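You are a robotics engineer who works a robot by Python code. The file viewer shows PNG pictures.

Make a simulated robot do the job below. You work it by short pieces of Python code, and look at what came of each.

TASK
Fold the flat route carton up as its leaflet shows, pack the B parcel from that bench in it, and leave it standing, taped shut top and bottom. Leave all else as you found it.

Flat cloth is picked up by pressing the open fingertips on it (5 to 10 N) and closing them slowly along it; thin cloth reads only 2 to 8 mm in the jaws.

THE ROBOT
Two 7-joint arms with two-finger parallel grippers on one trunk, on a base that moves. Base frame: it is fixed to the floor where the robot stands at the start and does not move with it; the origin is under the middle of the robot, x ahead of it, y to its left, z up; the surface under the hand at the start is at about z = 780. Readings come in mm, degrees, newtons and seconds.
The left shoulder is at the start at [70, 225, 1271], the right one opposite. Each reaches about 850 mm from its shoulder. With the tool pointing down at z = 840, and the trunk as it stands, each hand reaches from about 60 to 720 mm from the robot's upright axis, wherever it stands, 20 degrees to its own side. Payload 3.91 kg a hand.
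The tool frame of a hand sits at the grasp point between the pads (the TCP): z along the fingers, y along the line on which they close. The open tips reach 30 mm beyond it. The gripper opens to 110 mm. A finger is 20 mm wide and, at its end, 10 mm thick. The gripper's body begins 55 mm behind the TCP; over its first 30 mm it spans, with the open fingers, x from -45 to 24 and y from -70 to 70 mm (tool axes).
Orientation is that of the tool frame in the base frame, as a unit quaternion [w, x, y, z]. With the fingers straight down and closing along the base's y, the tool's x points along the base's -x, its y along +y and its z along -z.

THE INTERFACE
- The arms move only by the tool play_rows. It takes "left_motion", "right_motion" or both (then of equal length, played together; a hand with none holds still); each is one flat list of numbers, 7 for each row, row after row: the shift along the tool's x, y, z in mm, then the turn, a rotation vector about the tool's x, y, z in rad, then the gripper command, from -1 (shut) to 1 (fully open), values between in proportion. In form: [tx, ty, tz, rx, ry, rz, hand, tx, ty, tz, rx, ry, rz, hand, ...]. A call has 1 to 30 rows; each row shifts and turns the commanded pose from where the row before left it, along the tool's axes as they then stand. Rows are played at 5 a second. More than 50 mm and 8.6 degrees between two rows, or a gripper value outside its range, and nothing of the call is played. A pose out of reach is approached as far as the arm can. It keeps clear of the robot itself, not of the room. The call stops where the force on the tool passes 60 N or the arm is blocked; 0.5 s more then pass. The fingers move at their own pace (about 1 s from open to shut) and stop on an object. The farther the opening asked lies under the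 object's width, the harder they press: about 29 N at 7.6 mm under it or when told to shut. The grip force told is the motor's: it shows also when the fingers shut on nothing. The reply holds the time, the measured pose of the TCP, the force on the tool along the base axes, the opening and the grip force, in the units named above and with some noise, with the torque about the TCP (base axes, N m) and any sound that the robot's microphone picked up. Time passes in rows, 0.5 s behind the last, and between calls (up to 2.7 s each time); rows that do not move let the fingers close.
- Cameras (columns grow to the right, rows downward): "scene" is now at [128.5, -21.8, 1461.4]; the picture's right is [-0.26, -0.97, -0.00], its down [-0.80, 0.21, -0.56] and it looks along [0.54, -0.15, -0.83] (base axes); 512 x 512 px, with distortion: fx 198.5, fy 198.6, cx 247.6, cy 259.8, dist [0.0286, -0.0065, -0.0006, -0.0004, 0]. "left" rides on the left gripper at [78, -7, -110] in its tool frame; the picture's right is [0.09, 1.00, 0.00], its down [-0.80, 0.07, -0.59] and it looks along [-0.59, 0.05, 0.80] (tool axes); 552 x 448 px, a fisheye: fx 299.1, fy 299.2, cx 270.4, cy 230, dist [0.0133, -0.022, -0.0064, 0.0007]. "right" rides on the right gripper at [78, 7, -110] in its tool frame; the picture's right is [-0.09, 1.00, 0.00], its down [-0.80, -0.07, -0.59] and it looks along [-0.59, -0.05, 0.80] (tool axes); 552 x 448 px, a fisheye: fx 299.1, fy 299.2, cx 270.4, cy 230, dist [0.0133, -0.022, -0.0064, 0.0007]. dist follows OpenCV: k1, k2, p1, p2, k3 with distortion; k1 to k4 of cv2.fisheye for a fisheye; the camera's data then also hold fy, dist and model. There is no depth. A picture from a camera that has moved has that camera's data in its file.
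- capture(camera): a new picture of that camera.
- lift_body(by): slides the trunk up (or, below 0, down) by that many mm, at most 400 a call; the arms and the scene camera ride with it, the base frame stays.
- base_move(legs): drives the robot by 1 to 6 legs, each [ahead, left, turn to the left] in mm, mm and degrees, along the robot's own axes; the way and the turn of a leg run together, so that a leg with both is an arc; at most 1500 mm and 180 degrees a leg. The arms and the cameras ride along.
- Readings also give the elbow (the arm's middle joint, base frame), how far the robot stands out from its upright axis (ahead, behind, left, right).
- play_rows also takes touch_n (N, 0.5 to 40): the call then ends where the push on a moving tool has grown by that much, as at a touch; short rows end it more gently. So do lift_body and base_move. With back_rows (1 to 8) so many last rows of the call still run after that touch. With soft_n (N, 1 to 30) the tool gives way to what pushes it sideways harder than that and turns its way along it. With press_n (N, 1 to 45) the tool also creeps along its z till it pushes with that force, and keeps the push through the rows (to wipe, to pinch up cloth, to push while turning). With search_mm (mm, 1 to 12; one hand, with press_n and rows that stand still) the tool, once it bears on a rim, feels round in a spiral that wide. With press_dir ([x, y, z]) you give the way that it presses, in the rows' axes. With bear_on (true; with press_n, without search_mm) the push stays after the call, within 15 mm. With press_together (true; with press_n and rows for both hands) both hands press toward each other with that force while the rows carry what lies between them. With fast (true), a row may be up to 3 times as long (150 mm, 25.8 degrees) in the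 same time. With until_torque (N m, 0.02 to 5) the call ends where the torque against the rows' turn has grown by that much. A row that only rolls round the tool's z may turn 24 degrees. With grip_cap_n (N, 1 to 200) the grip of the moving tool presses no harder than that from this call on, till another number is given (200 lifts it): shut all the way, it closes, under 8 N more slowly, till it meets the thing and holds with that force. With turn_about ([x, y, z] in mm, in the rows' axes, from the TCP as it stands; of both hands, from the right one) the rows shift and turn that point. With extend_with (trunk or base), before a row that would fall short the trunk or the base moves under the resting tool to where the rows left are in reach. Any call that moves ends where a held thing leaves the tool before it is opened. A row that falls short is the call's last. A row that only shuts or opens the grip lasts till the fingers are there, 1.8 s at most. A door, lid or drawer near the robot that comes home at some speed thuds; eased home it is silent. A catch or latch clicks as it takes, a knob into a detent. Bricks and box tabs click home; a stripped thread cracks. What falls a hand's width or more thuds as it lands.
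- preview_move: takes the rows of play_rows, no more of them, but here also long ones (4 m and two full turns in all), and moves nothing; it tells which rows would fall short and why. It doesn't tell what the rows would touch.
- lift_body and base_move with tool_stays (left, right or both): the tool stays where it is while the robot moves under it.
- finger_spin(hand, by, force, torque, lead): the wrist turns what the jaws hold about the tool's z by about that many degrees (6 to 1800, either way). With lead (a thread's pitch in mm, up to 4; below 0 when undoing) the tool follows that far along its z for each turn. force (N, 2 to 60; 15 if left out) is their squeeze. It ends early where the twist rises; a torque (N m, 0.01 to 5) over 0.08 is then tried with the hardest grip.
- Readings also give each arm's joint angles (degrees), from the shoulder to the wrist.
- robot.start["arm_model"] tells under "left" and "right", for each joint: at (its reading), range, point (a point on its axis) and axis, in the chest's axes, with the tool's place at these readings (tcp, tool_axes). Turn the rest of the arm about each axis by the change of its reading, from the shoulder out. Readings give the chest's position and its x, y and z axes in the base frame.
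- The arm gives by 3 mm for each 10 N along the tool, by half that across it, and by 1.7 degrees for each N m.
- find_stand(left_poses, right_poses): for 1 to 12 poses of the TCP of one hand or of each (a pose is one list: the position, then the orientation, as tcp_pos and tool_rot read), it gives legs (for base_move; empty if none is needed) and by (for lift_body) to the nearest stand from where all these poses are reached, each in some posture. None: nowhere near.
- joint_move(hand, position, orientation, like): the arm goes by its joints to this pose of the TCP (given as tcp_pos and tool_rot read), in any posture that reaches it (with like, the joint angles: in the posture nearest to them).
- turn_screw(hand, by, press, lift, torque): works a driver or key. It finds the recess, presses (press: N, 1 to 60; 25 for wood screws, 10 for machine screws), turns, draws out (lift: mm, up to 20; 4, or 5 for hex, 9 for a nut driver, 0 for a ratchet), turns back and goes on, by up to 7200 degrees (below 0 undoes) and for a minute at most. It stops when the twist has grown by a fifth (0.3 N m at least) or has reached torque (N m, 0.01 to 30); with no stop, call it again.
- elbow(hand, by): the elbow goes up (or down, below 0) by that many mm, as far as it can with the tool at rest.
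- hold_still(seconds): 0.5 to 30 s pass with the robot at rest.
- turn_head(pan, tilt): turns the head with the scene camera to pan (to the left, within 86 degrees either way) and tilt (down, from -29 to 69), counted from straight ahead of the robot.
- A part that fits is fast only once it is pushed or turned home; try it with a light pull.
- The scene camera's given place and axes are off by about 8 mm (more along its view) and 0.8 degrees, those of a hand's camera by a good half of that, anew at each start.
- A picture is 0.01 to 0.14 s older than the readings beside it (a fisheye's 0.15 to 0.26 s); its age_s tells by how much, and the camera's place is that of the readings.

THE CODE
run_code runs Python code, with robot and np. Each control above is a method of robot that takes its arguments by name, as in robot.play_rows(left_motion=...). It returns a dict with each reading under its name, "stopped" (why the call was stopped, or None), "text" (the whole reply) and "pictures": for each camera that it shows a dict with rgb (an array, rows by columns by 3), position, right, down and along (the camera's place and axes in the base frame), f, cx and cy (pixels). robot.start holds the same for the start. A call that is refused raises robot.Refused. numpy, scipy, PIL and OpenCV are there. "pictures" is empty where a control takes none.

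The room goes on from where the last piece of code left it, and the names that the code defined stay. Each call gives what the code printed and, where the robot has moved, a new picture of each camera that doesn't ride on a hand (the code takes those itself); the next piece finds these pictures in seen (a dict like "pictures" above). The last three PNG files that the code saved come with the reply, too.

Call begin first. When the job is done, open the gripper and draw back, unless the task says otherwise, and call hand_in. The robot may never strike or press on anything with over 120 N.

Request:
begin()

```text
The code runs in /workdir/runs/start0.
time_s: 0.0
left_tcp_pos: [297.4, 75.0, 913.5]
left_tool_rot: [-0.001, 0.001, 1.0, 0.001]
left_force: [-0.5, 0.4, -0.7]
left_moment: [-0.01, 0.03, 0.03]
left_grip_width: 109.9
left_gripper_force: 0.0
left_joint angles: [-14.0, 9.4, -32.6, 130.4, 0.3, -113.6, 33.4]
left_elbow: [13.5, 263.0, 980.2]
right_tcp_pos: [407.8, -310.4, 1020.4]
right_tool_rot: [0.0, 0.001, 1.0, 0.0]
right_force: [0.7, 0.4, 0.0]
right_moment: [-0.01, -0.01, -0.01]
right_grip_width: 109.8
right_gripper_force: 0.0
right_joint angles: [-36.0, 125.7, 25.7, 120.4, -62.0, 16.3, 143.4]
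right_elbow: [192.9, -461.5, 1407.0]
trunk travel left (down, up): [-766.0, 174.0]
robot x, y, heading: [-0.2, -0.2, -0.2]
stands out: [459.0, 265.0, 334.0, 547.0]
chest position: [4.4, -2.5, 1270.7]
chest axes: [[1.0, 0.0, -0.0025], [0.0, 1.0, 0.0012], [0.0025, -0.0012, 1.0]]
head pan, tilt: [-15.0, 55.5]
at 0 s; pictures: scene
```

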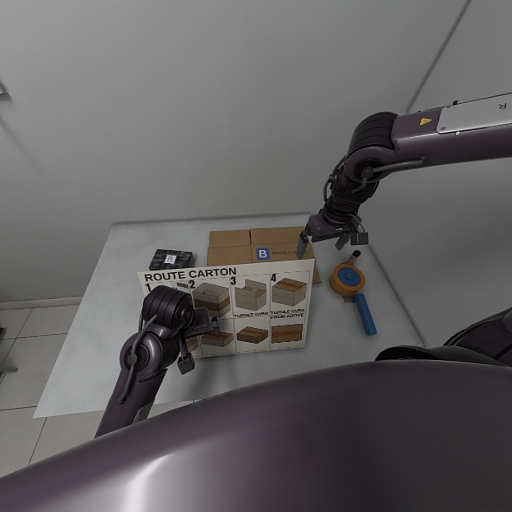

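```python
from PIL import Image
import cv2
def save(p,name,scale=1,crop=None):
    im=Image.fromarray(p['rgb'] if isinstance(p,dict) else p)
    if crop: im=im.crop(crop)
    if scale!=1: im=im.resize((int(im.width*scale),int(im.height*scale)),Image.LANCZOS)
    im.save(name)
print(robot.start.keys())
s=robot.start['pictures']['scene']
print({k:v for k,v in s.items() if k!='rgb'})
save(s,'s.png',3,(90,170,420,400))
r=robot.capture(camera='left'); print(r['text']); pl=r['pictures']['left']; save(pl,'l.png',2)
r=robot.capture(camera='right'); pr=r['pictures']['right']; save(pr,'r.png',2)
print({k:v for k,v in pr.items() if k!='rgb'})
print(robot.start['arm_model'])
```

```text
dict_keys(['stopped', 'text', 'time_s', 'left_tcp_pos', 'left_tool_rot', 'left_force', 'left_moment', 'left_grip_width', 'left_gripper_force', 'left_joint angles', 'left_elbow', 'right_tcp_pos', 'right_tool_rot', 'right_force', 'right_moment', 'right_grip_width', 'right_gripper_force', 'right_joint angles', 'right_elbow', 'trunk travel left (down, up)', 'robot x, y, heading', 'stands out', 'chest position', 'chest axes', 'head pan, tilt', 'pictures', 'arm_model'])
{'position': array([ 128.5,  -21.8, 1461.4]), 'right': array([-2.594e-01, -9.658e-01, -5.000e-04]), 'down': array([-0.7978,  0.2146, -0.5635]), 'along': array([ 0.5443, -0.1458, -0.8261]), 'f': 198.5, 'cx': 247.6, 'cy': 259.8, 'fy': 198.6, 'dist': array([ 0.0286, -0.0065, -0.0006, -0.0004,  0.    ]), 'model': 'radial', 'age_s': 0.105}
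taken
{'position': array([ 328.9, -302.9, 1129.8]), 'right': array([ 0.0875,  0.9961, -0.001 ]), 'down': array([ 0.8018, -0.0698,  0.5935]), 'along': array([ 0.5912, -0.0528, -0.8049]), 'f': 299.1, 'cx': 270.4, 'cy': 230.0, 'fy': 299.2, 'dist': array([ 0.0133, -0.022 , -0.0064,  0.0007]), 'model': 'fisheye', 'age_s': 0.168}
{'left': {'at': [-13.98, 9.36, -32.57, 130.42, 0.33, -113.58, 33.44], 'range': [[-66.0, 170.0], [-23.0, 147.0], [-147.0, 147.0], [2.0, 144.0], [-84.0, 84.0], [-115.0, 115.0], [-172.0, 172.0]], 'point': [[66.8, 156.5, 0.2], [66.8, 226.5, 0.1], [45.5, 241.1, -86.2], [12.0, 264.3, -293.1], [235.3, 114.7, -196.3], [292.5, 76.9, -166.1], [292.8, 76.8, -221.1]], 'axis': [[0.0, -1.0, 0.0012], [0.971, -0.0003, -0.239], [0.2358, -0.1615, 0.9583], [-0.5555, -0.8315, -0.0034], [-0.3374, 0.2217, 0.9149], [-0.5511, -0.8344, -0.0011], [-0.004, 0.0014, 1.0]], 'slides': [False, False, False, False, False, False, False], 'tcp': [293.3, 76.6, -356.1], 'tool_axes': [[-1.0, 0.0, -0.004], [0.0, 1.0, -0.0014], [0.004, -0.0014, -1.0]]}, 'right': {'at': [-36.03, 125.68, 25.67, 120.39, -62.0, 16.25, 143.39], 'range': [[-66.0, 170.0], [-23.0, 147.0], [-147.0, 147.0], [2.0, 144.0], [-84.0, 84.0], [-115.0, 115.0], [-172.0, 172.0]], 'point': [[66.8, -153.5, 0.5], [66.8, -223.5, 0.6], [97.5, -296.5, 43.2], [188.0, -461.9, 137.8], [384.4, -294.3, 15.4], [401.5, -307.1, -56.5], [401.8, -307.3, -111.5]], 'axis': [[0.0, -1.0, 0.0012], [-0.8102, 0.0007, 0.5861], [0.3418, -0.8117, 0.4736], [0.0782, 0.5267, 0.8464], [0.7687, -0.5725, 0.2853], [0.5972, 0.8021, 0.0004], [0.0047, -0.0031, -1.0]], 'slides': [False, False, False, False, False, False, False], 'tcp': [402.4, -307.7, -246.5], 'tool_axes': [[-1.0, 0.001, -0.0048], [0.001, 1.0, -0.0031], [0.0047, -0.0031, -1.0]]}}
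at 0 s; pictures: s.png, l.png, r.png
```

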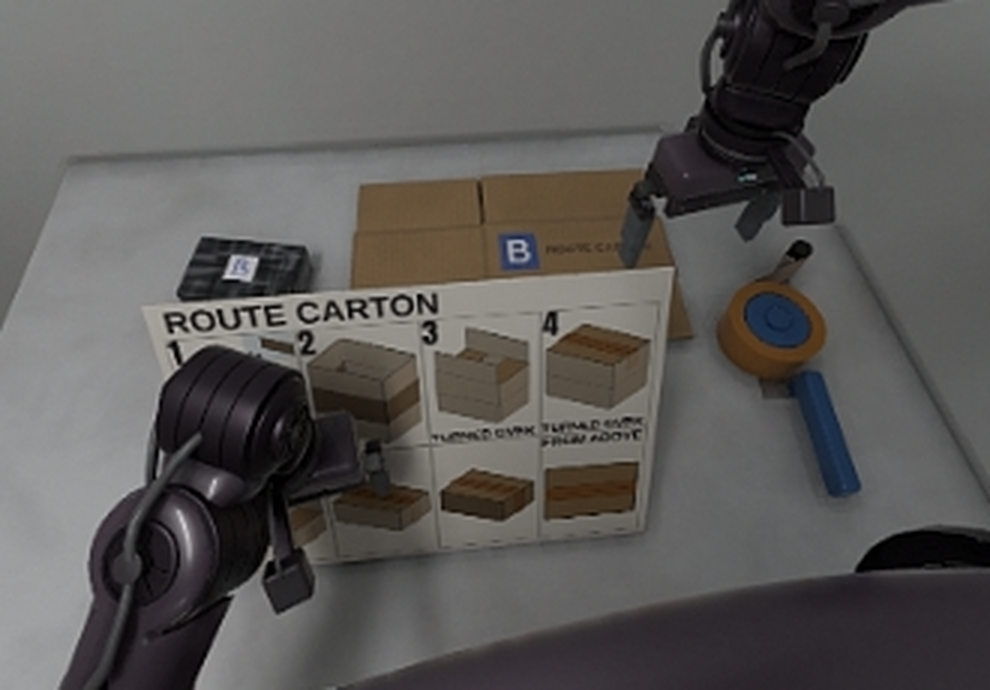

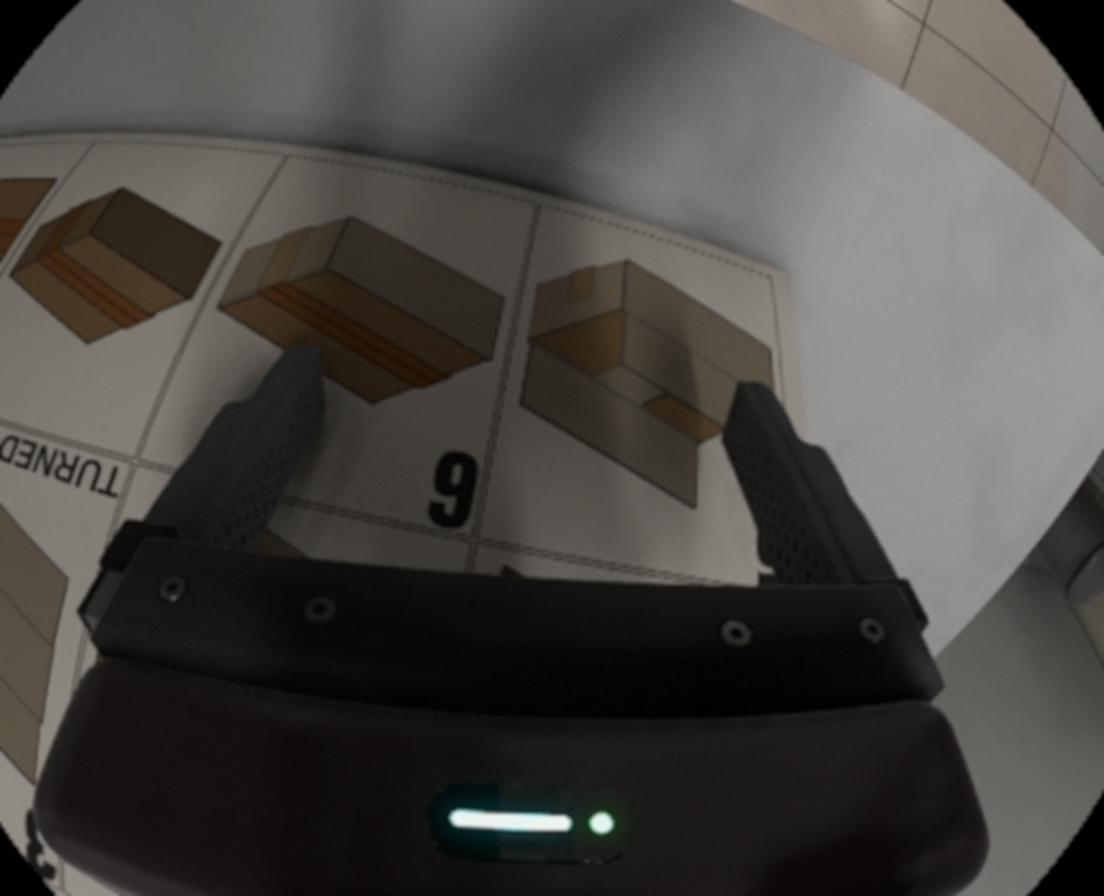

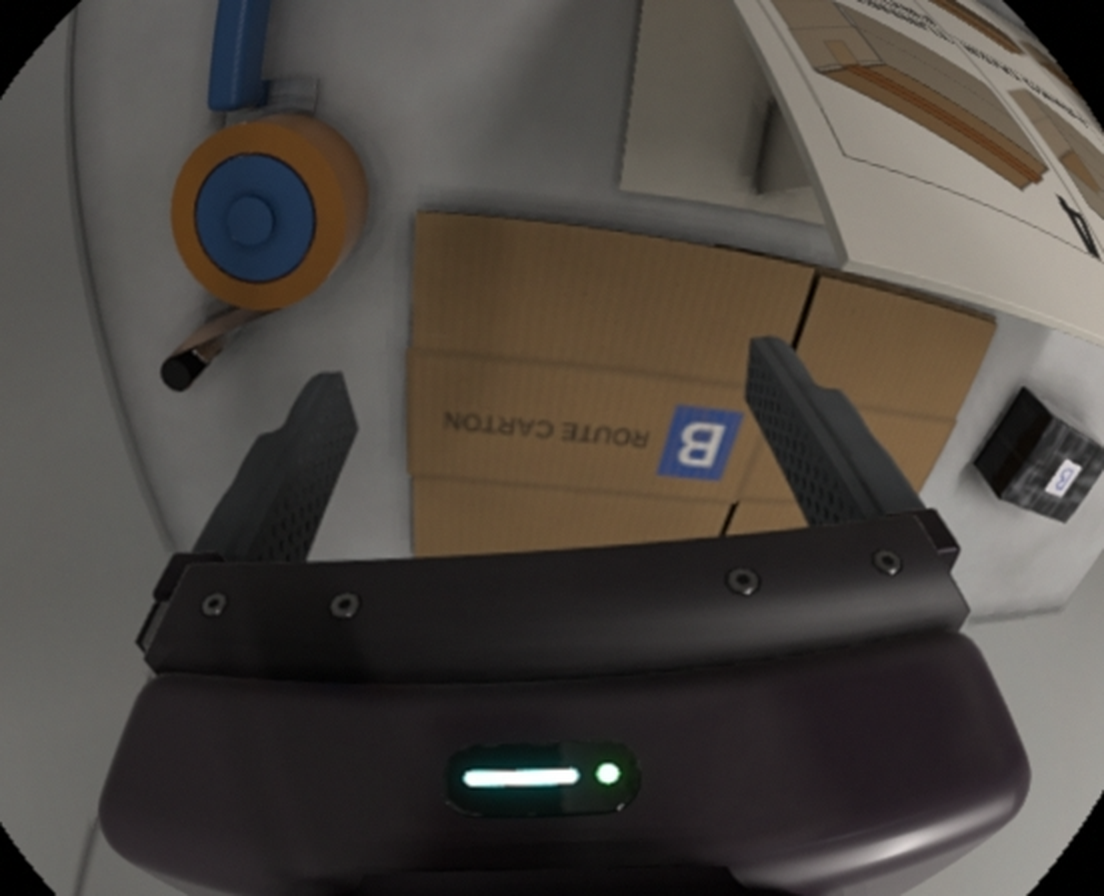

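```python
from scipy.spatial.transform import Rotation as Rot
np.set_printoptions(precision=1,suppress=True,linewidth=160)
def q2R(q): return Rot.from_quat([q[1],q[2],q[3],q[0]]).as_matrix()
def R2q(R):
    q=Rot.from_matrix(R).as_quat(); return [q[3],q[0],q[1],q[2]]
def ray(p,u,v):
    K=np.array([[p['f'],0,p['cx']],[0,p['fy'],p['cy']],[0,0,1.]])
    pt=np.array([[[u,v]]],float)
    if p['model']=='fisheye':
        x=(u-p['cx'])/p['f'];y=(v-p['cy'])/p['fy'];td=np.hypot(x,y);t=td;k=p['dist']
        for _ in range(20):
            f=t*(1+k[0]*t**2+k[1]*t**4+k[2]*t**6+k[3]*t**8)-td
            df=1+3*k[0]*t**2+5*k[1]*t**4+7*k[2]*t**6+9*k[3]*t**8
            t-=f/df
        s=np.sin(t)/max(td,1e-9)
        d=p['right']*x*s+p['down']*y*s+p['along']*np.cos(t)
    else:
        x,y=cv2.undistortPoints(pt,K,np.array(p['dist'])).ravel()
        d=p['right']*x+p['down']*y+p['along']
    return d/np.linalg.norm(d)
def onz(p,u,v,z):
    d=ray(p,u,v); return p['position']+d*(z-p['position'][2])/d[2]
def onplane(p,u,v,p0,n):
    d=ray(p,u,v); return p['position']+d*np.dot(np.array(p0)-p['position'],n)/np.dot(d,n)
def proj(p,P):
    P=np.atleast_2d(np.array(P,float))-p['position']
    c=np.stack([P@p['right'],P@p['down'],P@p['along']],1)
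    if p['model']=='fisheye':
        r=np.hypot(c[:,0],c[:,1]);t=np.arctan2(r,c[:,2]);k=p['dist']
        td=t*(1+k[0]*t**2+k[1]*t**4+k[2]*t**6+k[3]*t**8)
        return np.stack([p['cx']+p['f']*td*c[:,0]/np.maximum(r,1e-9),p['cy']+p['fy']*td*c[:,1]/np.maximum(r,1e-9)],1)
    x=c[:,0]/c[:,2];y=c[:,1]/c[:,2];k1,k2,p1,p2,k3=p['dist'];r2=x*x+y*y
    g=1+k1*r2+k2*r2**2+k3*r2**3
    return np.stack([p['cx']+p['f']*(x*g+2*p1*x*y+p2*(r2+2*x*x)),p['cy']+p['fy']*(y*g+p1*(r2+2*y*y)+2*p2*x*y)],1)
def tri(*obs):
    A=np.zeros((3,3));b=np.zeros(3);L=[]
    for p,u,v in obs:
        d=ray(p,u,v);M=np.eye(3)-np.outer(d,d);A+=M;b+=M@p['position'];L.append((M,p['position']))
    X=np.linalg.solve(A,b)
    return X,[round(float(np.linalg.norm(M@(X-o))),1) for M,o in L]
s0=s; pl0=pl; pr0=pr
def S(x,y): return (90+x/3,170+y/3)
for n,uv in dict(cartonFL=S(358,184),cartonFR=S(645,170),cartonNR=S(693,337),tableFL=S(68,160),tableFR=S(660,127),tableNL=(34,417),leafBR=S(647,532),handle=S(843,492),roller=S(800,250),parcel=S(243,268)).items():
    print(n,onz(s0,*uv,780))
print(tri((s0,*S(673,267)),(pr0,846/2,262/2)))
print(tri((s0,*S(693,337)),(pr0,417/2,212/2)))
print(tri((s0,*S(778,318)),(pr0,250/2,220/2)))
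print(tri((s0,*S(518,250)),(pr0,703/2,443/2)))
print(tri((s0,*S(241,267)),(pr0,1063/2,478/2)))
for uv in [(417,212),(993,318),(820,272),(408,350),(408,475),(620,190)]: print(onz(pr0,uv[0]/2,uv[1]/2,785))
print(onz(pl0,785/2,272/2,785))
```

```text
cartonFL [776.  -13.3 780. ]
cartonFR [ 688.6 -449.6  780. ]
cartonNR [ 402.9 -387.3  780. ]
tableFL [940.7 414.3 780. ]
tableFR [ 771.2 -513.2  780. ]
tableNL [237.3 534.5 780. ]
leafBR [ 204.4 -233.   780. ]
handle [ 187.9 -456.5  780. ]
roller [ 489.7 -594.6  780. ]
parcel [662.1 163.9 780. ]
(array([ 357.8, -258. , 1047.6]), [1.8, 1.8])
(array([ 395.9, -378.6,  796.6]), [0.4, 0.4])
(array([ 372. , -453.8,  851.8]), [1.6, 1.6])
(array([ 580.4, -208.8,  789.2]), [5.1, 5.1])
(array([625.8, 155. , 820.1]), [5.6, 5.6])
[ 398.  -381.4  785. ]
[479.8  23.8 785. ]
[ 449.7 -135.7  785. ]
[ 486.8 -403.3  785. ]
[ 587.4 -424.9  785. ]
[ 396.2 -264.   785. ]
[285.1 180.  785. ]
at 0 s; pictures: none, as the robot has not moved
```

```python
ST=dict(robot.start)
G={'left':1.0,'right':1.0}
def upd(r):
    for k,v in r.items():
        if k not in('pictures',): ST[k]=v
    return r
def pose(h): return np.array(ST[h+'_tcp_pos'],float),q2R(ST[h+'_tool_rot'])
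def gw(w): return float(np.clip(w/55.-1,-1,1))
def brief(r,hs=('left','right')):
    t=f"t={r.get('time_s')} stop={r.get('stopped')}"
    for h in hs:
        R=q2R(r[h+'_tool_rot'])
        t+=f"\n {h}: p={np.array(r[h+'_tcp_pos'])} z={np.round(R[:,2],2).tolist()} y={np.round(R[:,1],2).tolist()} F={np.array(r[h+'_force'])} M={r[h+'_moment']} w={r[h+'_grip_width']} gf={r[h+'_gripper_force']}"
    for l in r['text'].split('\n'):
        k=l.split(':')[0]
        if k not in robot.start and k!='stopped' and l.strip(): t+='\n  > '+l
    print(t)
def mkrows(p,R,wps,g,step=30,ang=7.,n=None):
    # wps: list of (pos,R[,g]) -> rows
    rows=[]
    for i,w in enumerate(wps):
        p1=p if w[0] is None else np.array(w[0],float); R1=R if w[1] is None else w[1]
        if len(w)>2 and w[2] is not None: g=w[2]
        rv=Rot.from_matrix(R.T@R1).as_rotvec()
        k=max(1,int(np.ceil(np.linalg.norm(p1-p)/step-1e-6)),int(np.ceil(np.degrees(np.linalg.norm(rv))/ang-1e-6)))
        if n is not None: k=n[i]
        dR=Rot.from_rotvec(rv/k).as_matrix(); Rc=R.copy()
        for j in range(k):
            rows.append(list(Rc.T@((p1-p)/k))+list(rv/k)+[g]); Rc=Rc@dR
        p,R=p1,R1
    return rows,g
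def flat(rows): return [float(x) for r in rows for x in r]
def play(h,rows,quiet=False,**kw):
    for i in range(0,len(rows),30):
        r=upd(robot.play_rows(**{h+'_motion':flat(rows[i:i+30])},**kw))
        if r['stopped']: break
    G[h]=rows[-1][6]
    if not quiet: brief(r,(h,))
    return r
def path(h,wps,step=30,ang=7.,quiet=False,**kw):
    p,R=pose(h); rows,g=mkrows(p,R,wps,G[h],step,ang)
    return play(h,rows,quiet,**kw)
def go(h,pos=None,R=None,g=None,**kw): return path(h,[(pos,R,g)],**kw)
def rel(h,d,g=None,**kw): return go(h,pose(h)[0]+np.array(d,float),None,g,**kw)
def grip(h,g,n=1,**kw): return play(h,[[0,0,0,0,0,0,g]]*n,**kw)
def prev(h,wps):
    p,R=pose(h); rows,g=mkrows(p,R,wps,G[h],1e4,360)
    r=robot.preview_move(**{h+'_motion':flat(rows)}); print(r['text']); return r
def Rzy(z,y):
    z=np.array(z,float);z/=np.linalg.norm(z);y=np.array(y,float);y-=z*(y@z);y/=np.linalg.norm(y)
    return np.stack([np.cross(y,z),y,z],1)
def Rax(ax,deg):
    ax=np.array(ax,float); return Rot.from_rotvec(ax/np.linalg.norm(ax)*np.radians(deg)).as_matrix()
RD=Rzy([0,0,-1],[0,1,0])
def cap(c,name=None,scale=2,crop=None):
    r=robot.capture(camera=c); p=r['pictures'][c]
    if name: save(p,name,scale,crop)
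    return p
r=path('left',[((270,120,960),None),((250,330,1000),None)])
print(r['text'])
s1=cap('scene','s.png',4,(120,245,330,375))
```

```text
t=1.7 stop=None
 left: p=[288.4  87.7 925.7] z=[-0.0, 0.0, -1.0] y=[0.0, 1.0, 0.0] F=[ 0.3 -0.5  0. ] M=[-0.03, 0.05, 0.0] w=109.9 gf=0.0
  > left hand out of reach, approached as far as the arm can: row 1 (row 1: joint 6 at its end (1 is at the shoulder); short by 5.0 mm and 0.0 degrees)
  > left joints allow a turn about the tool's z of: [0.0, -140.0]
time_s: 1.7
left_tcp_pos: [288.4, 87.7, 925.7]
left_tool_rot: [-0.001, 0.001, 1.0, 0.001]
left_force: [0.3, -0.5, 0.0]
left_moment: [-0.03, 0.05, 0.0]
left_grip_width: 109.9
left_gripper_force: 0.0
left_joint angles: [-15.8, 10.2, -31.1, 134.1, 0.6, -115.4, 32.0]
left_elbow: [10.2, 270.8, 980.0]
left hand out of reach, approached as far as the arm can: row 1 (row 1: joint 6 at its end (1 is at the shoulder); short by 5.0 mm and 0.0 degrees)
right_tcp_pos: [408.3, -310.2, 1020.5]
right_tool_rot: [-0.001, 0.001, 1.0, 0.0]
right_force: [-0.1, 0.0, -1.1]
right_moment: [-0.03, 0.02, -0.05]
right_grip_width: 109.8
right_gripper_force: 0.1
right_joint angles: [-36.1, 125.8, 25.7, 120.3, -62.0, 16.4, 143.4]
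right_elbow: [194.7, -462.5, 1410.0]
left joints allow a turn about the tool's z of: [0.0, -140.0]
trunk travel left (down, up): [-766.0, 174.0]
robot x, y, heading: [-0.2, -0.2, -0.2]
stands out: [460.0, 265.0, 339.0, 546.0]
chest position: [4.4, -2.5, 1270.7]
chest axes: [[1.0, 0.0, -0.0025], [0.0, 1.0, 0.0012], [0.0025, -0.0012, 1.0]]
head pan, tilt: [-15.0, 55.5]
at 2 s; pictures: scene, s.png
```

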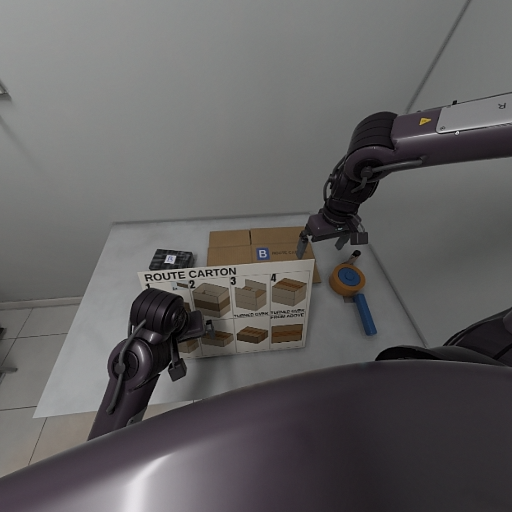

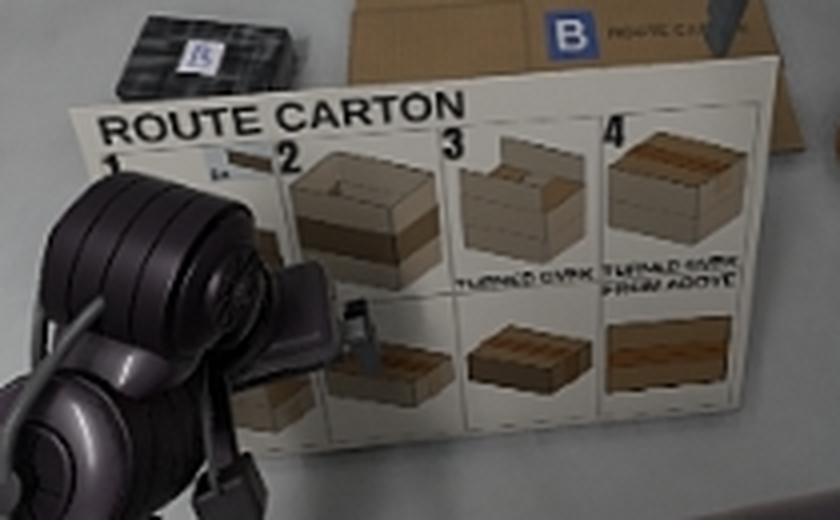

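```python
prev('left',[((290,200,915),None),((290,400,920),None)])
prev('left',[((290,400,920),None),((330,450,1050),None)])
```

```text
left hand would fall short: row 1, 2 (row 1: the arm would meet the robot's body; short by 112.0 mm and 0.0 degrees; another posture of the arm reaches the last pose; with extend_with the robot looks for a place from which the rows are in reach)
left hand would fall short: row 1, 2 (row 1: the arm would meet the robot's body; short by 311.0 mm and 0.0 degrees; another posture of the arm reaches the last pose; with extend_with the robot looks for a place from which the rows are in reach)
at 2 s; pictures: scene
```

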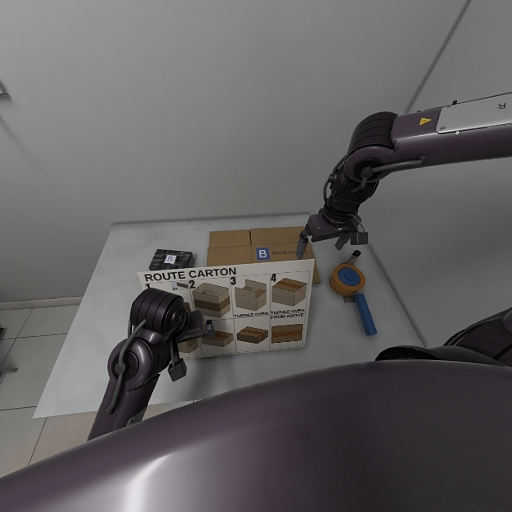

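```python
AM=robot.start['arm_model']
def fk(h,q,chest=None,full=False):
    m=AM[h]; R=np.eye(3); t=np.zeros(3); pts=[];axs=[]
    for i in range(7):
        a=np.array(m['axis'][i]);a=a/np.linalg.norm(a);p=np.array(m['point'][i])
        pts.append(R@p+t);axs.append(R@a)
        Ri=Rot.from_rotvec(a*np.radians(q[i]-m['at'][i])).as_matrix()
        t=R@(p-Ri@p)+t; R=R@Ri
    P=R@np.array(m['tcp'])+t; T=R@np.array(m['tool_axes']).T
    if chest is None: c=np.array(ST['chest position']);C=np.array(ST['chest axes']).T
    else: c,C=chest
    if full: return C@P+c,C@T,[C@x+c for x in pts],[C@x for x in axs]
    return C@P+c,C@T
for h in('left','right'): print(fk(h,ST[h+'_joint angles'])[0],ST[h+'_tcp_pos'])
r=upd(robot.lift_body(by=170)); brief(r)
ims=[]
for pan,tilt in [(80,35),(-80,35),(0,20)]:
    r=upd(robot.turn_head(pan=pan,tilt=tilt)); ims.append(cap('scene')['rgb'])
save(np.hstack(ims),'room.png',1.3)
r=upd(robot.turn_head(pan=-10,tilt=58))
```

```text
[288.2  87.5 926.5] [288.4, 87.7, 925.7]
[ 406.2 -309.8 1022.8] [408.3, -310.2, 1020.5]
t=4.2 stop=None
 left: p=[ 289.2   86.7 1094.9] z=[-0.0, 0.0, -1.0] y=[0.0, 1.0, 0.0] F=[ 0.4  0.1 -0.2] M=[0.01, -0.04, 0.01] w=109.9 gf=0.2
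 right: p=[ 408.7 -310.2 1190.2] z=[-0.0, 0.0, -1.0] y=[0.0, 1.0, 0.0] F=[ 0.1 -0.3  0.2] M=[0.01, 0.05, -0.02] w=109.8 gf=0.0
at 13 s; pictures: scene, room.png
```

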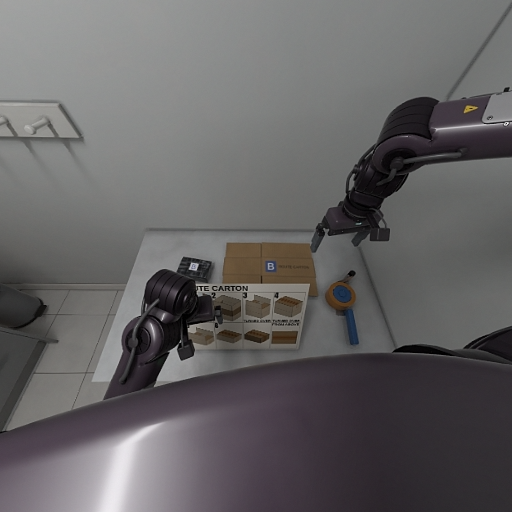

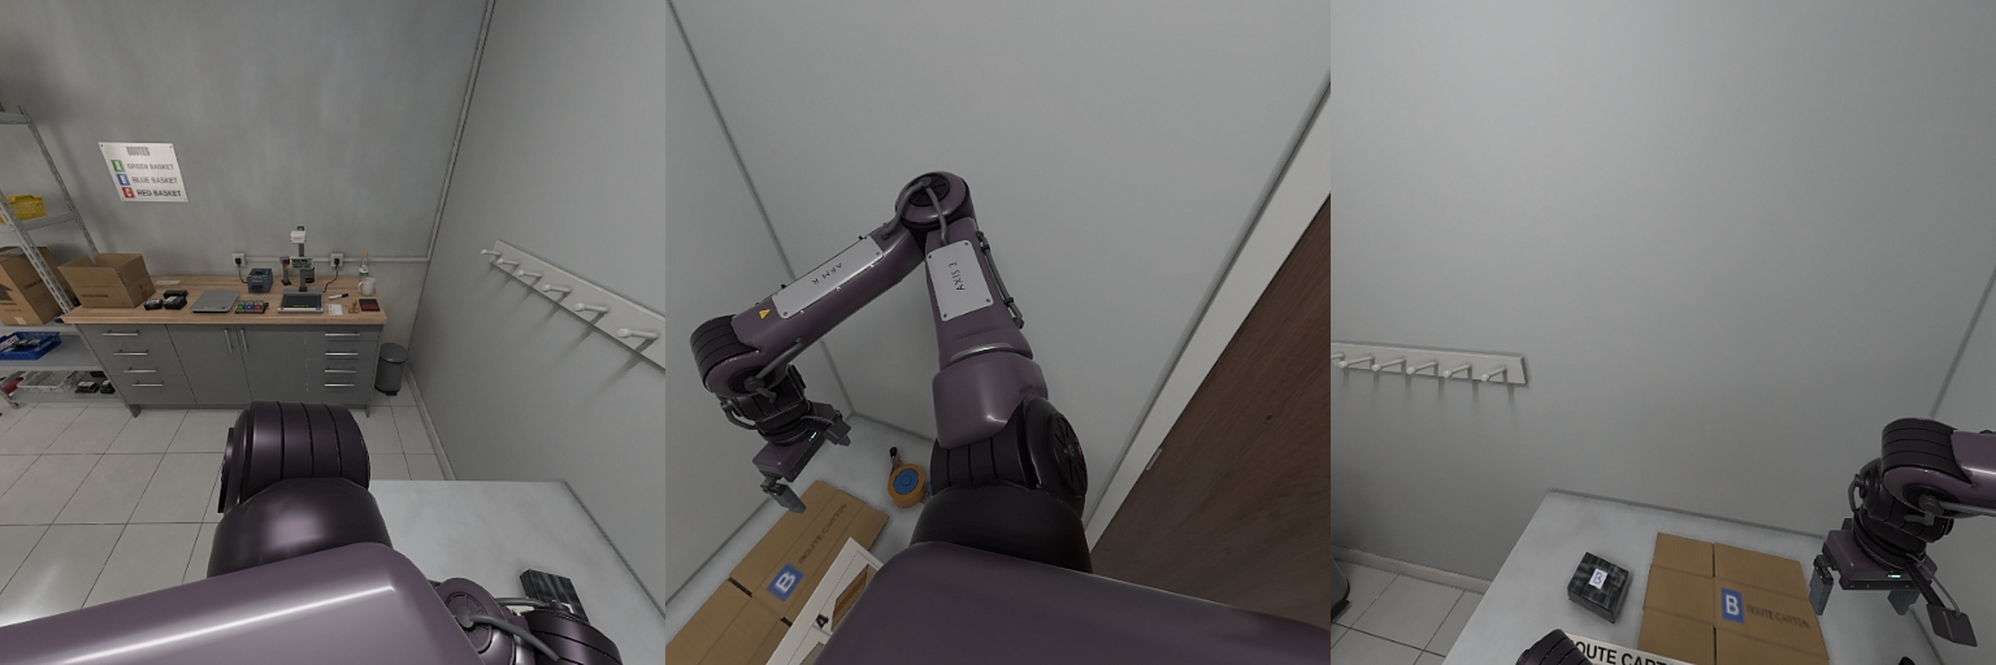

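```python
from scipy.optimize import least_squares
def ik(h,P,R,q0,chest=None,reg=0.02):
    lo,hi=np.array(AM[h]['range']).T
    def f(q):
        p,T=fk(h,q,chest)
        return np.r_[p-P,Rot.from_matrix(T@R.T).as_rotvec()*300,reg*(q-q0)]
    o=least_squares(f,np.clip(q0,lo+1.1,hi-1.1),bounds=(lo+1,hi-1),max_nfev=60)
    return o.x,np.linalg.norm(o.fun[:6])
rng=np.random.default_rng(0)
def iks(h,P,R,n=14,chest=None,show=True):
    lo,hi=np.array(AM[h]['range']).T; out=[]
    for i in range(n):
        q,e=ik(h,np.array(P,float),R,lo+(hi-lo)*rng.uniform(.15,.85,7),chest)
        if e<2:
            m=np.min(np.minimum(q-lo,hi-q)); el=fk(h,q,chest,True)[2][3]; out.append((m,q,el))
    out.sort(key=lambda x:-x[0])
    if show:
        for m,q,el in out[:8]: print(round(m),q,'elbow',el)
    return out
import time;t=time.time()
o=iks('left',(400,380,1150),RD);print(time.time()-t)
```

```text
24 [-34.5 117.9  14.9 114.2 -60.2  11.8 129.3] elbow [ 168.2  487.6 1547.7]
21 [-31.3 125.6   6.6 115.2 -51.1  15.3 132.8] elbow [ 178.8  467.5 1579.7]
17 [-30.4 130.2   2.7 115.8 -45.5  17.1 135.1] elbow [ 185.7  453.6 1596.5]
1 [ 102.    78.1 -108.3  110.8  -83.    -0.   122.3] elbow [ 150.4  514.5 1449.6]
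1 [134.7  -2.8 146.  117.2  27.2  21.4 166.8] elbow [ 295.2  221.8 1638.6]
1 [129.9  -8.8 140.  116.6  37.   19.4 171. ] elbow [ 309.2  192.  1618.7]
1 [ 101.9   78.1 -108.2  110.8  -83.    -0.   122.3] elbow [ 150.3  514.5 1449.6]
1.0373625755310059
at 13 s; pictures: none, as the robot has not moved
```

```python
def jm(h,P,R,like=None):
    kw={} if like is None else {'like':[float(x) for x in like]}
    r=upd(robot.joint_move(hand=h,position=[float(x) for x in P],orientation=[float(x) for x in R2q(R)],**kw)); brief(r,(h,)); print('  q',r[h+'_joint angles'],'elbow',r[h+'_elbow']); return r
try:
    jm('left',(400,380,1180),RD,o[0][1])
except robot.Refused as e: print('refused',e)
```

```text
t=17.2 stop=None
 left: p=[ 399.8  380.3 1181.7] z=[0.0, 0.0, -1.0] y=[0.0, 1.0, 0.0] F=[-0.4  1.2  0.5] M=[0.05, -0.03, 0.02] w=109.9 gf=0.0
  q [-28.3, 116.2, 14.9, 116.0, -65.6, 13.6, 128.8] elbow [153.6, 491.1, 1551.7]
at 17 s; pictures: scene
```

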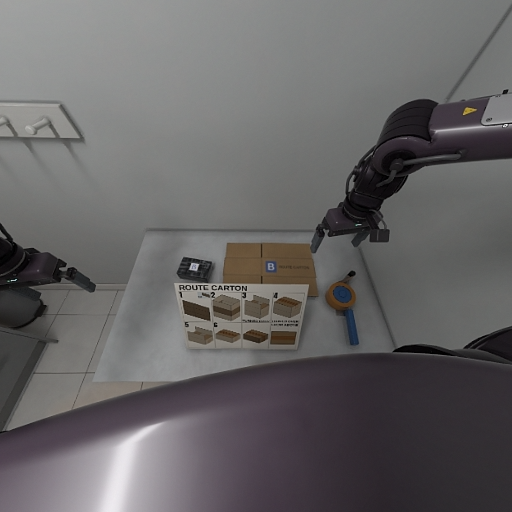

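```python
s2=cap('scene')
R1=Rax([0,0,1],-12)@RD
prev('left',[((330,200,1130),R1),((310,20,1120),R1)])
```

```text
left hand would fall short: row 2 (row 2: joint 1, 2, 7 at its end (1 is at the shoulder); short by 109.0 mm and 0.0 degrees; another posture of the arm reaches the last pose; with extend_with the robot looks for a place from which the rows are in reach)
at 17 s; pictures: scene
```

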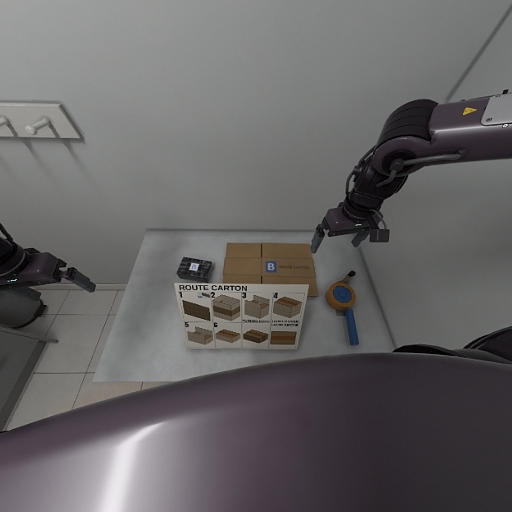

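```python
for a,P in [(-45,(330,60,1120)),(-60,(330,60,1120)),(-30,(340,100,1100))]:
    R1=Rax([0,0,1],a)@RD
    prev('left',[((360,250,1130),R1),(P,R1)])
for a,P in [(0,(320,-150,1120)),(20,(320,-150,1120)),(40,(320,-150,1120))]:
    R1=Rax([0,0,1],a)@RD
    prev('right',[(P,R1)])
```

```text
left hand would fall short: row 2 (row 2: joint 1, 2 at its end (1 is at the shoulder); short by 72.0 mm and 0.0 degrees; another posture of the arm reaches the last pose; with extend_with the robot looks for a place from which the rows are in reach)
left hand would fall short: row 2 (row 2: joint 1, 2 at its end (1 is at the shoulder); short by 72.0 mm and 0.0 degrees; another posture of the arm reaches the last pose; with extend_with the robot looks for a place from which the rows are in reach)
left hand would fall short: row 2 (row 2: joint 1, 2 at its end (1 is at the shoulder); short by 42.0 mm and 0.0 degrees; another posture of the arm reaches the last pose; with extend_with the robot looks for a place from which the rows are in reach)
right hand would fall short: row 1 (row 1: joint 1, 7 at its end (1 is at the shoulder); short by 26.0 mm and 0.0 degrees; the last pose is in reach with the trunk moved by -50.0 mm; with extend_with the robot looks for a place from which the rows are in reach)
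every row is in reach
every row is in reach
at 17 s; pictures: scene
```

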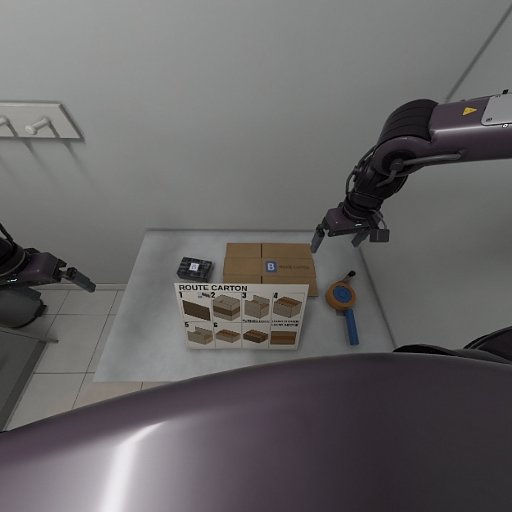

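```python
go('right',(320,-150,1125),Rax([0,0,1],22)@RD)
p1=cap('right','r.png',2)
# leaflet corners from two scene views
save(s2,'s.png',6,(160,270,330,360))
```

```text
t=19.6 stop=None
 right: p=[ 319.2 -150.9 1124.3] z=[0.0, 0.0, -1.0] y=[-0.37, 0.93, 0.0] F=[ 0.4 -0.3  0.5] M=[-0.01, -0.01, 0.02] w=109.8 gf=0.0
  > right joints allow a turn about the tool's z of: [10.0, -330.0]
at 20 s; pictures: scene, r.png, s.png
```

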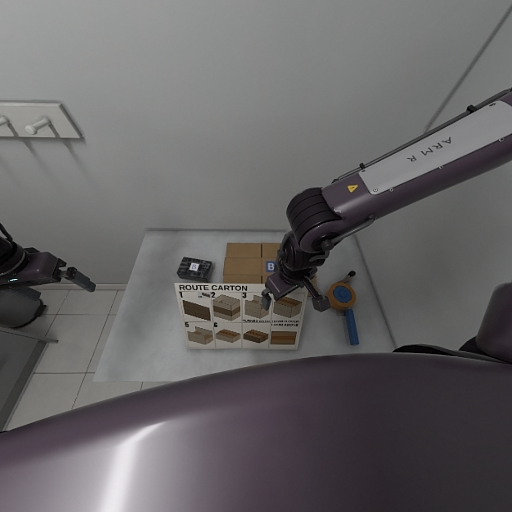

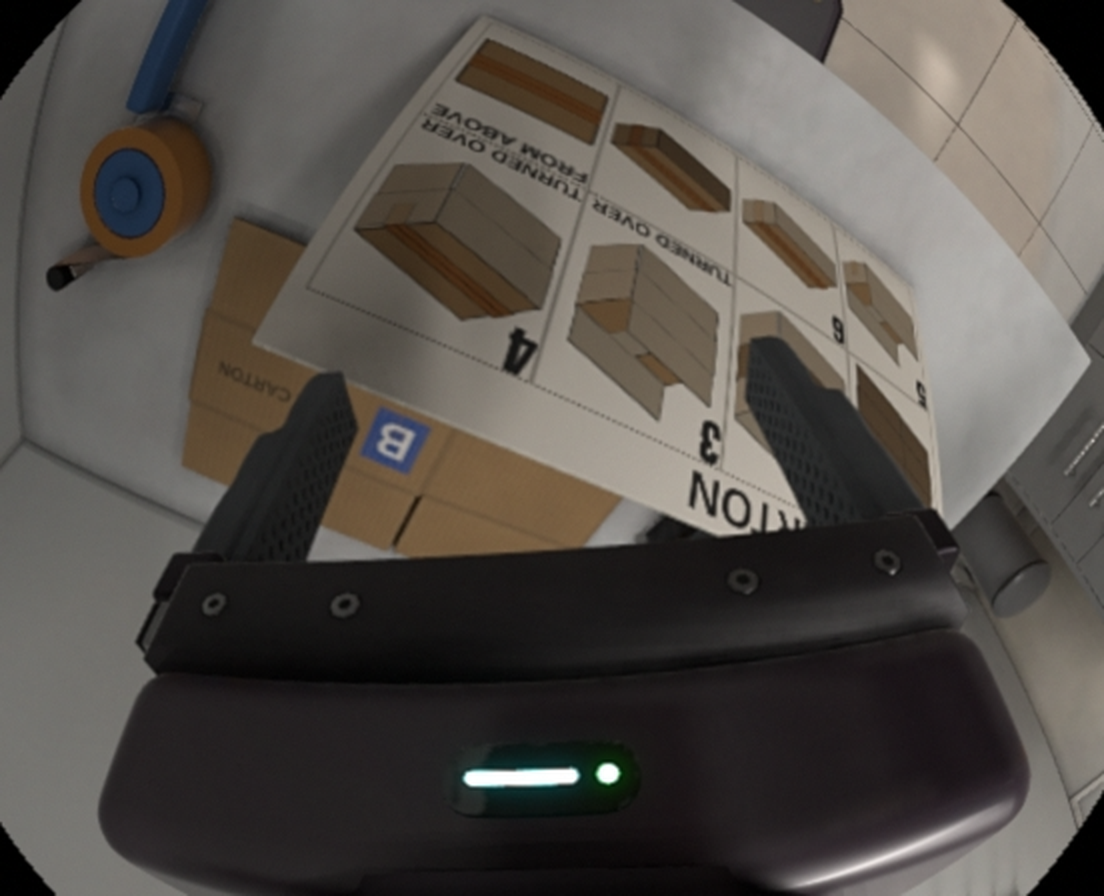

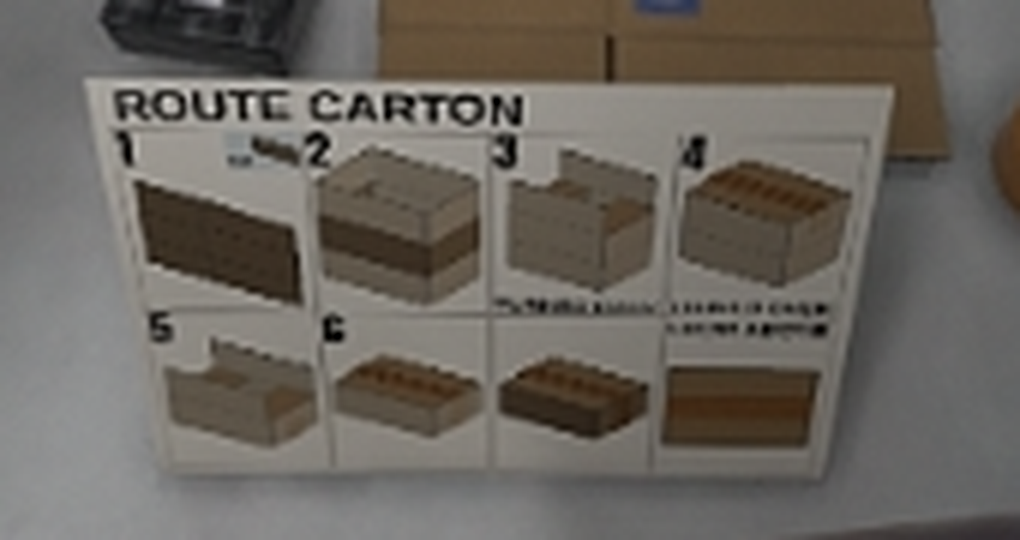

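```python
def S2(x,y): return (160+x/6-0.5,270+y/6-0.5)
TR,e=tri((s2,*S2(893,87)),(p1,254/2,343/2),(pr0,846/2,262/2));print(TR,e)
BR,e=tri((s2,*S2(825,478)),(p1,483/2,15/2));print(BR,e)
BL,e=tri((s2,*S2(160,470)),(p1,912/2,285/2),(pl0,785/2,272/2));print(BL,e)
def ortho(p,O,U,V,w,h,res=2):
    # image whose pixel (i,j) is O+U*j/res+V*i/res
    jj,ii=np.meshgrid(np.arange(int(w*res)),np.arange(int(h*res)))
    P=np.array(O,float)+jj.reshape(-1,1)/res*np.array(U)+ii.reshape(-1,1)/res*np.array(V)
    uv=proj(p,P).astype(np.float32).reshape(ii.shape+(2,))
    return cv2.remap(p['rgb'],uv[...,0],uv[...,1],cv2.INTER_CUBIC)
U=(BR-BL);W=np.linalg.norm(U);U/=W;V=BR-TR;H=np.linalg.norm(V);V/=H;print(W,H,U,V,np.degrees(np.arctan2(U[1],U[0])))
TL=BL-V*H
save(ortho(p1,TL,U,V,W,H,3),'a.png');save(ortho(pl0,TL,U,V,W,H,3),'b.png')
```

```text
[ 360.5 -253.9 1039.2] [2.1, 0.5, 1.6]
[ 207.6 -227.9  765.2] [1.1, 1.1]
[291.2 204.4 751.3] [6.3, 5.2, 8.7]
440.5907216185974 314.79884686509797 [-0.2 -1.   0. ] [-0.5  0.1 -0.9] -100.94369434439169
at 20 s; pictures: a.png, b.png
```

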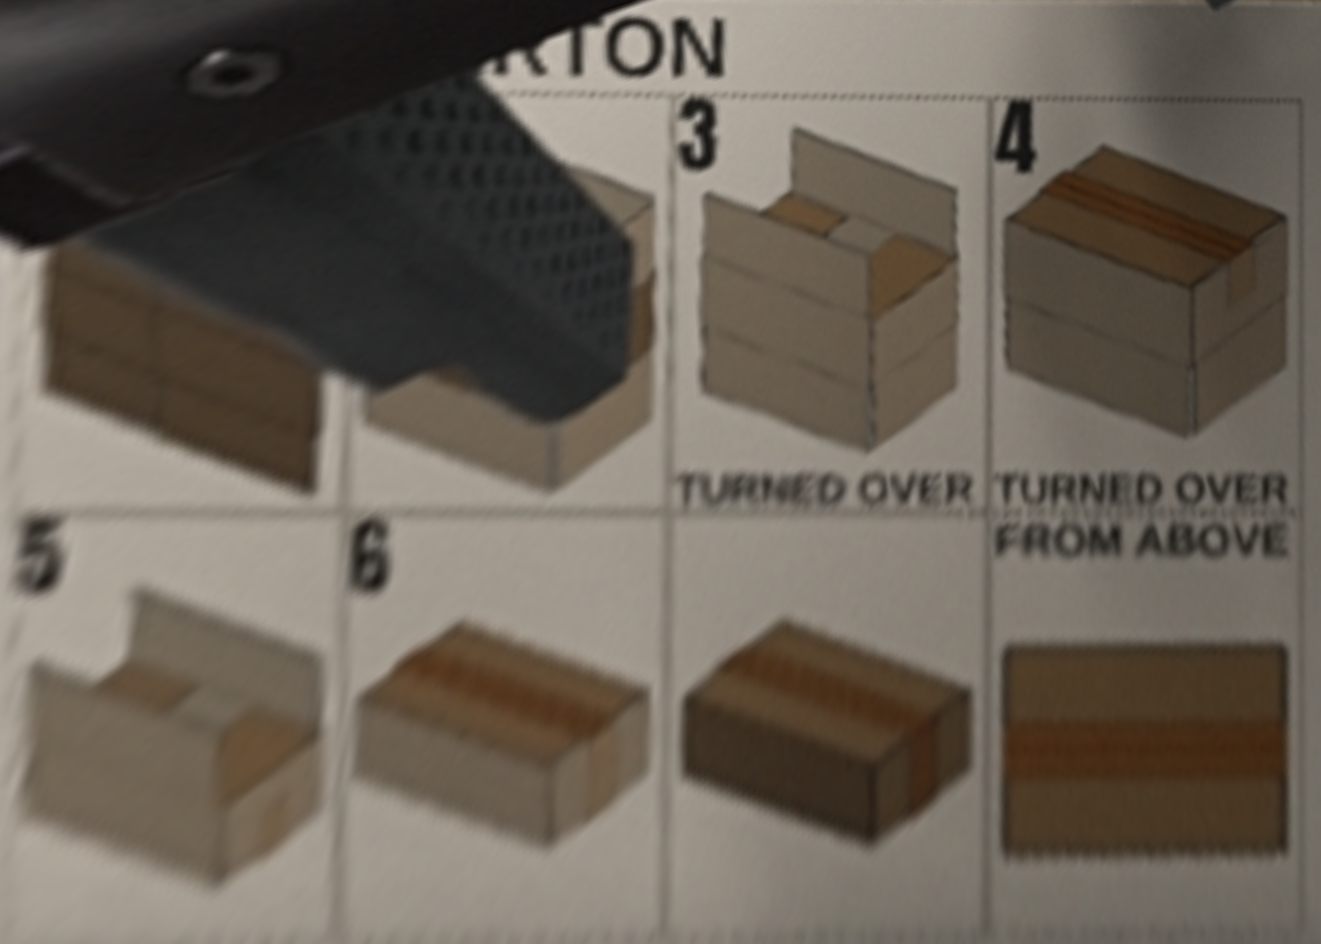

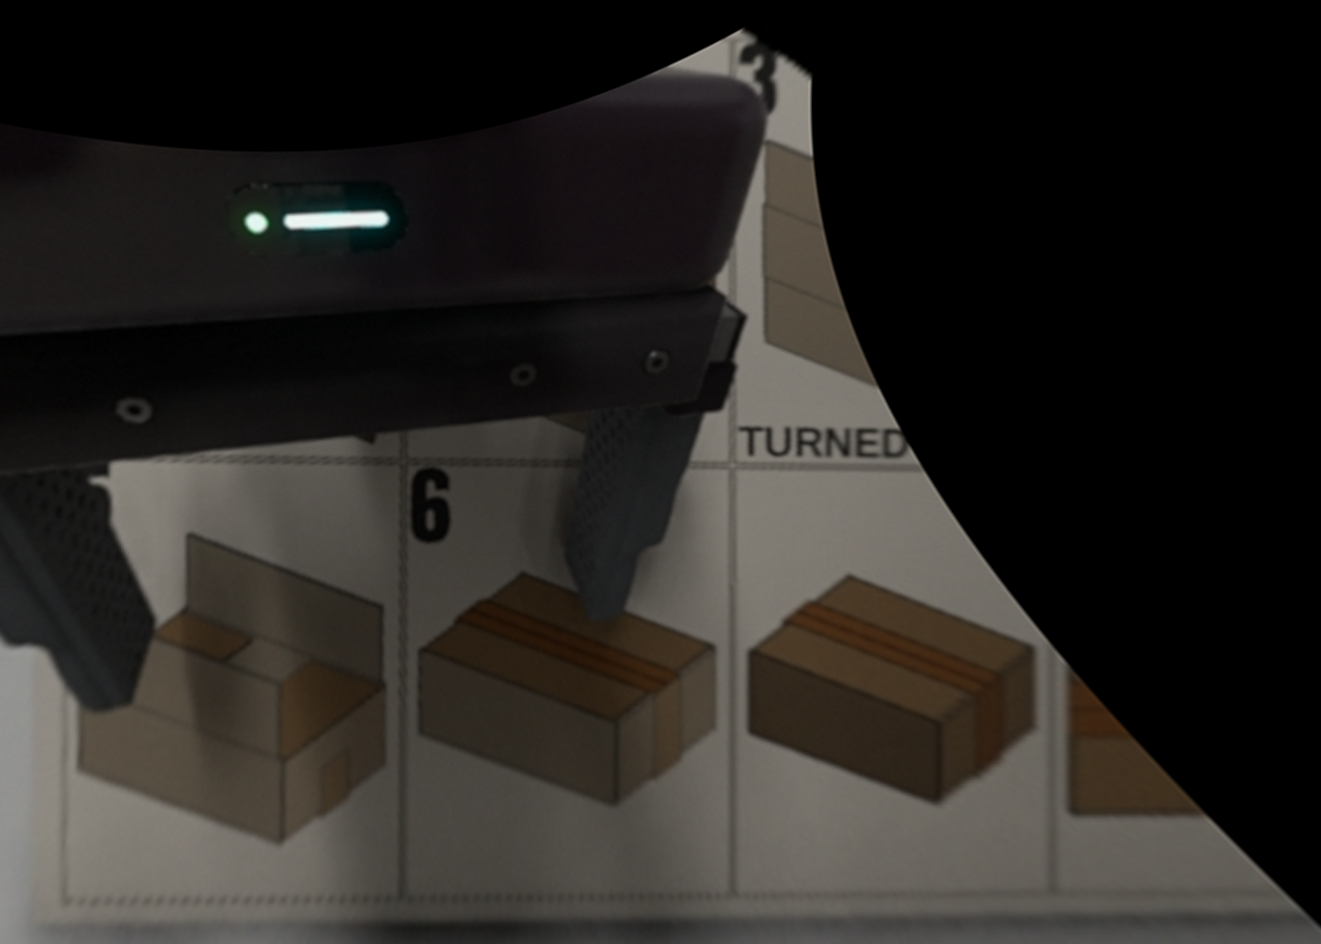

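```python
R1=Rax([0,0,1],10)@RD
path('right',[((400,-330,1125),R1),((400,-440,1100),R1),((400,-470,990),R1)])
p2=cap('right','r.png',2)
print(ST['right_elbow'])
```

```text
t=23.8 stop=None
 right: p=[ 402.  -470.   990.8] z=[0.0, 0.0, -1.0] y=[-0.18, 0.98, 0.0] F=[ 0.8  0.  -0.9] M=[0.01, -0.01, 0.0] w=109.8 gf=0.1
  > right joints allow a turn about the tool's z of: [60.0, -300.0]
[224.2, -479.6, 1487.7]
at 24 s; pictures: scene, r.png
```

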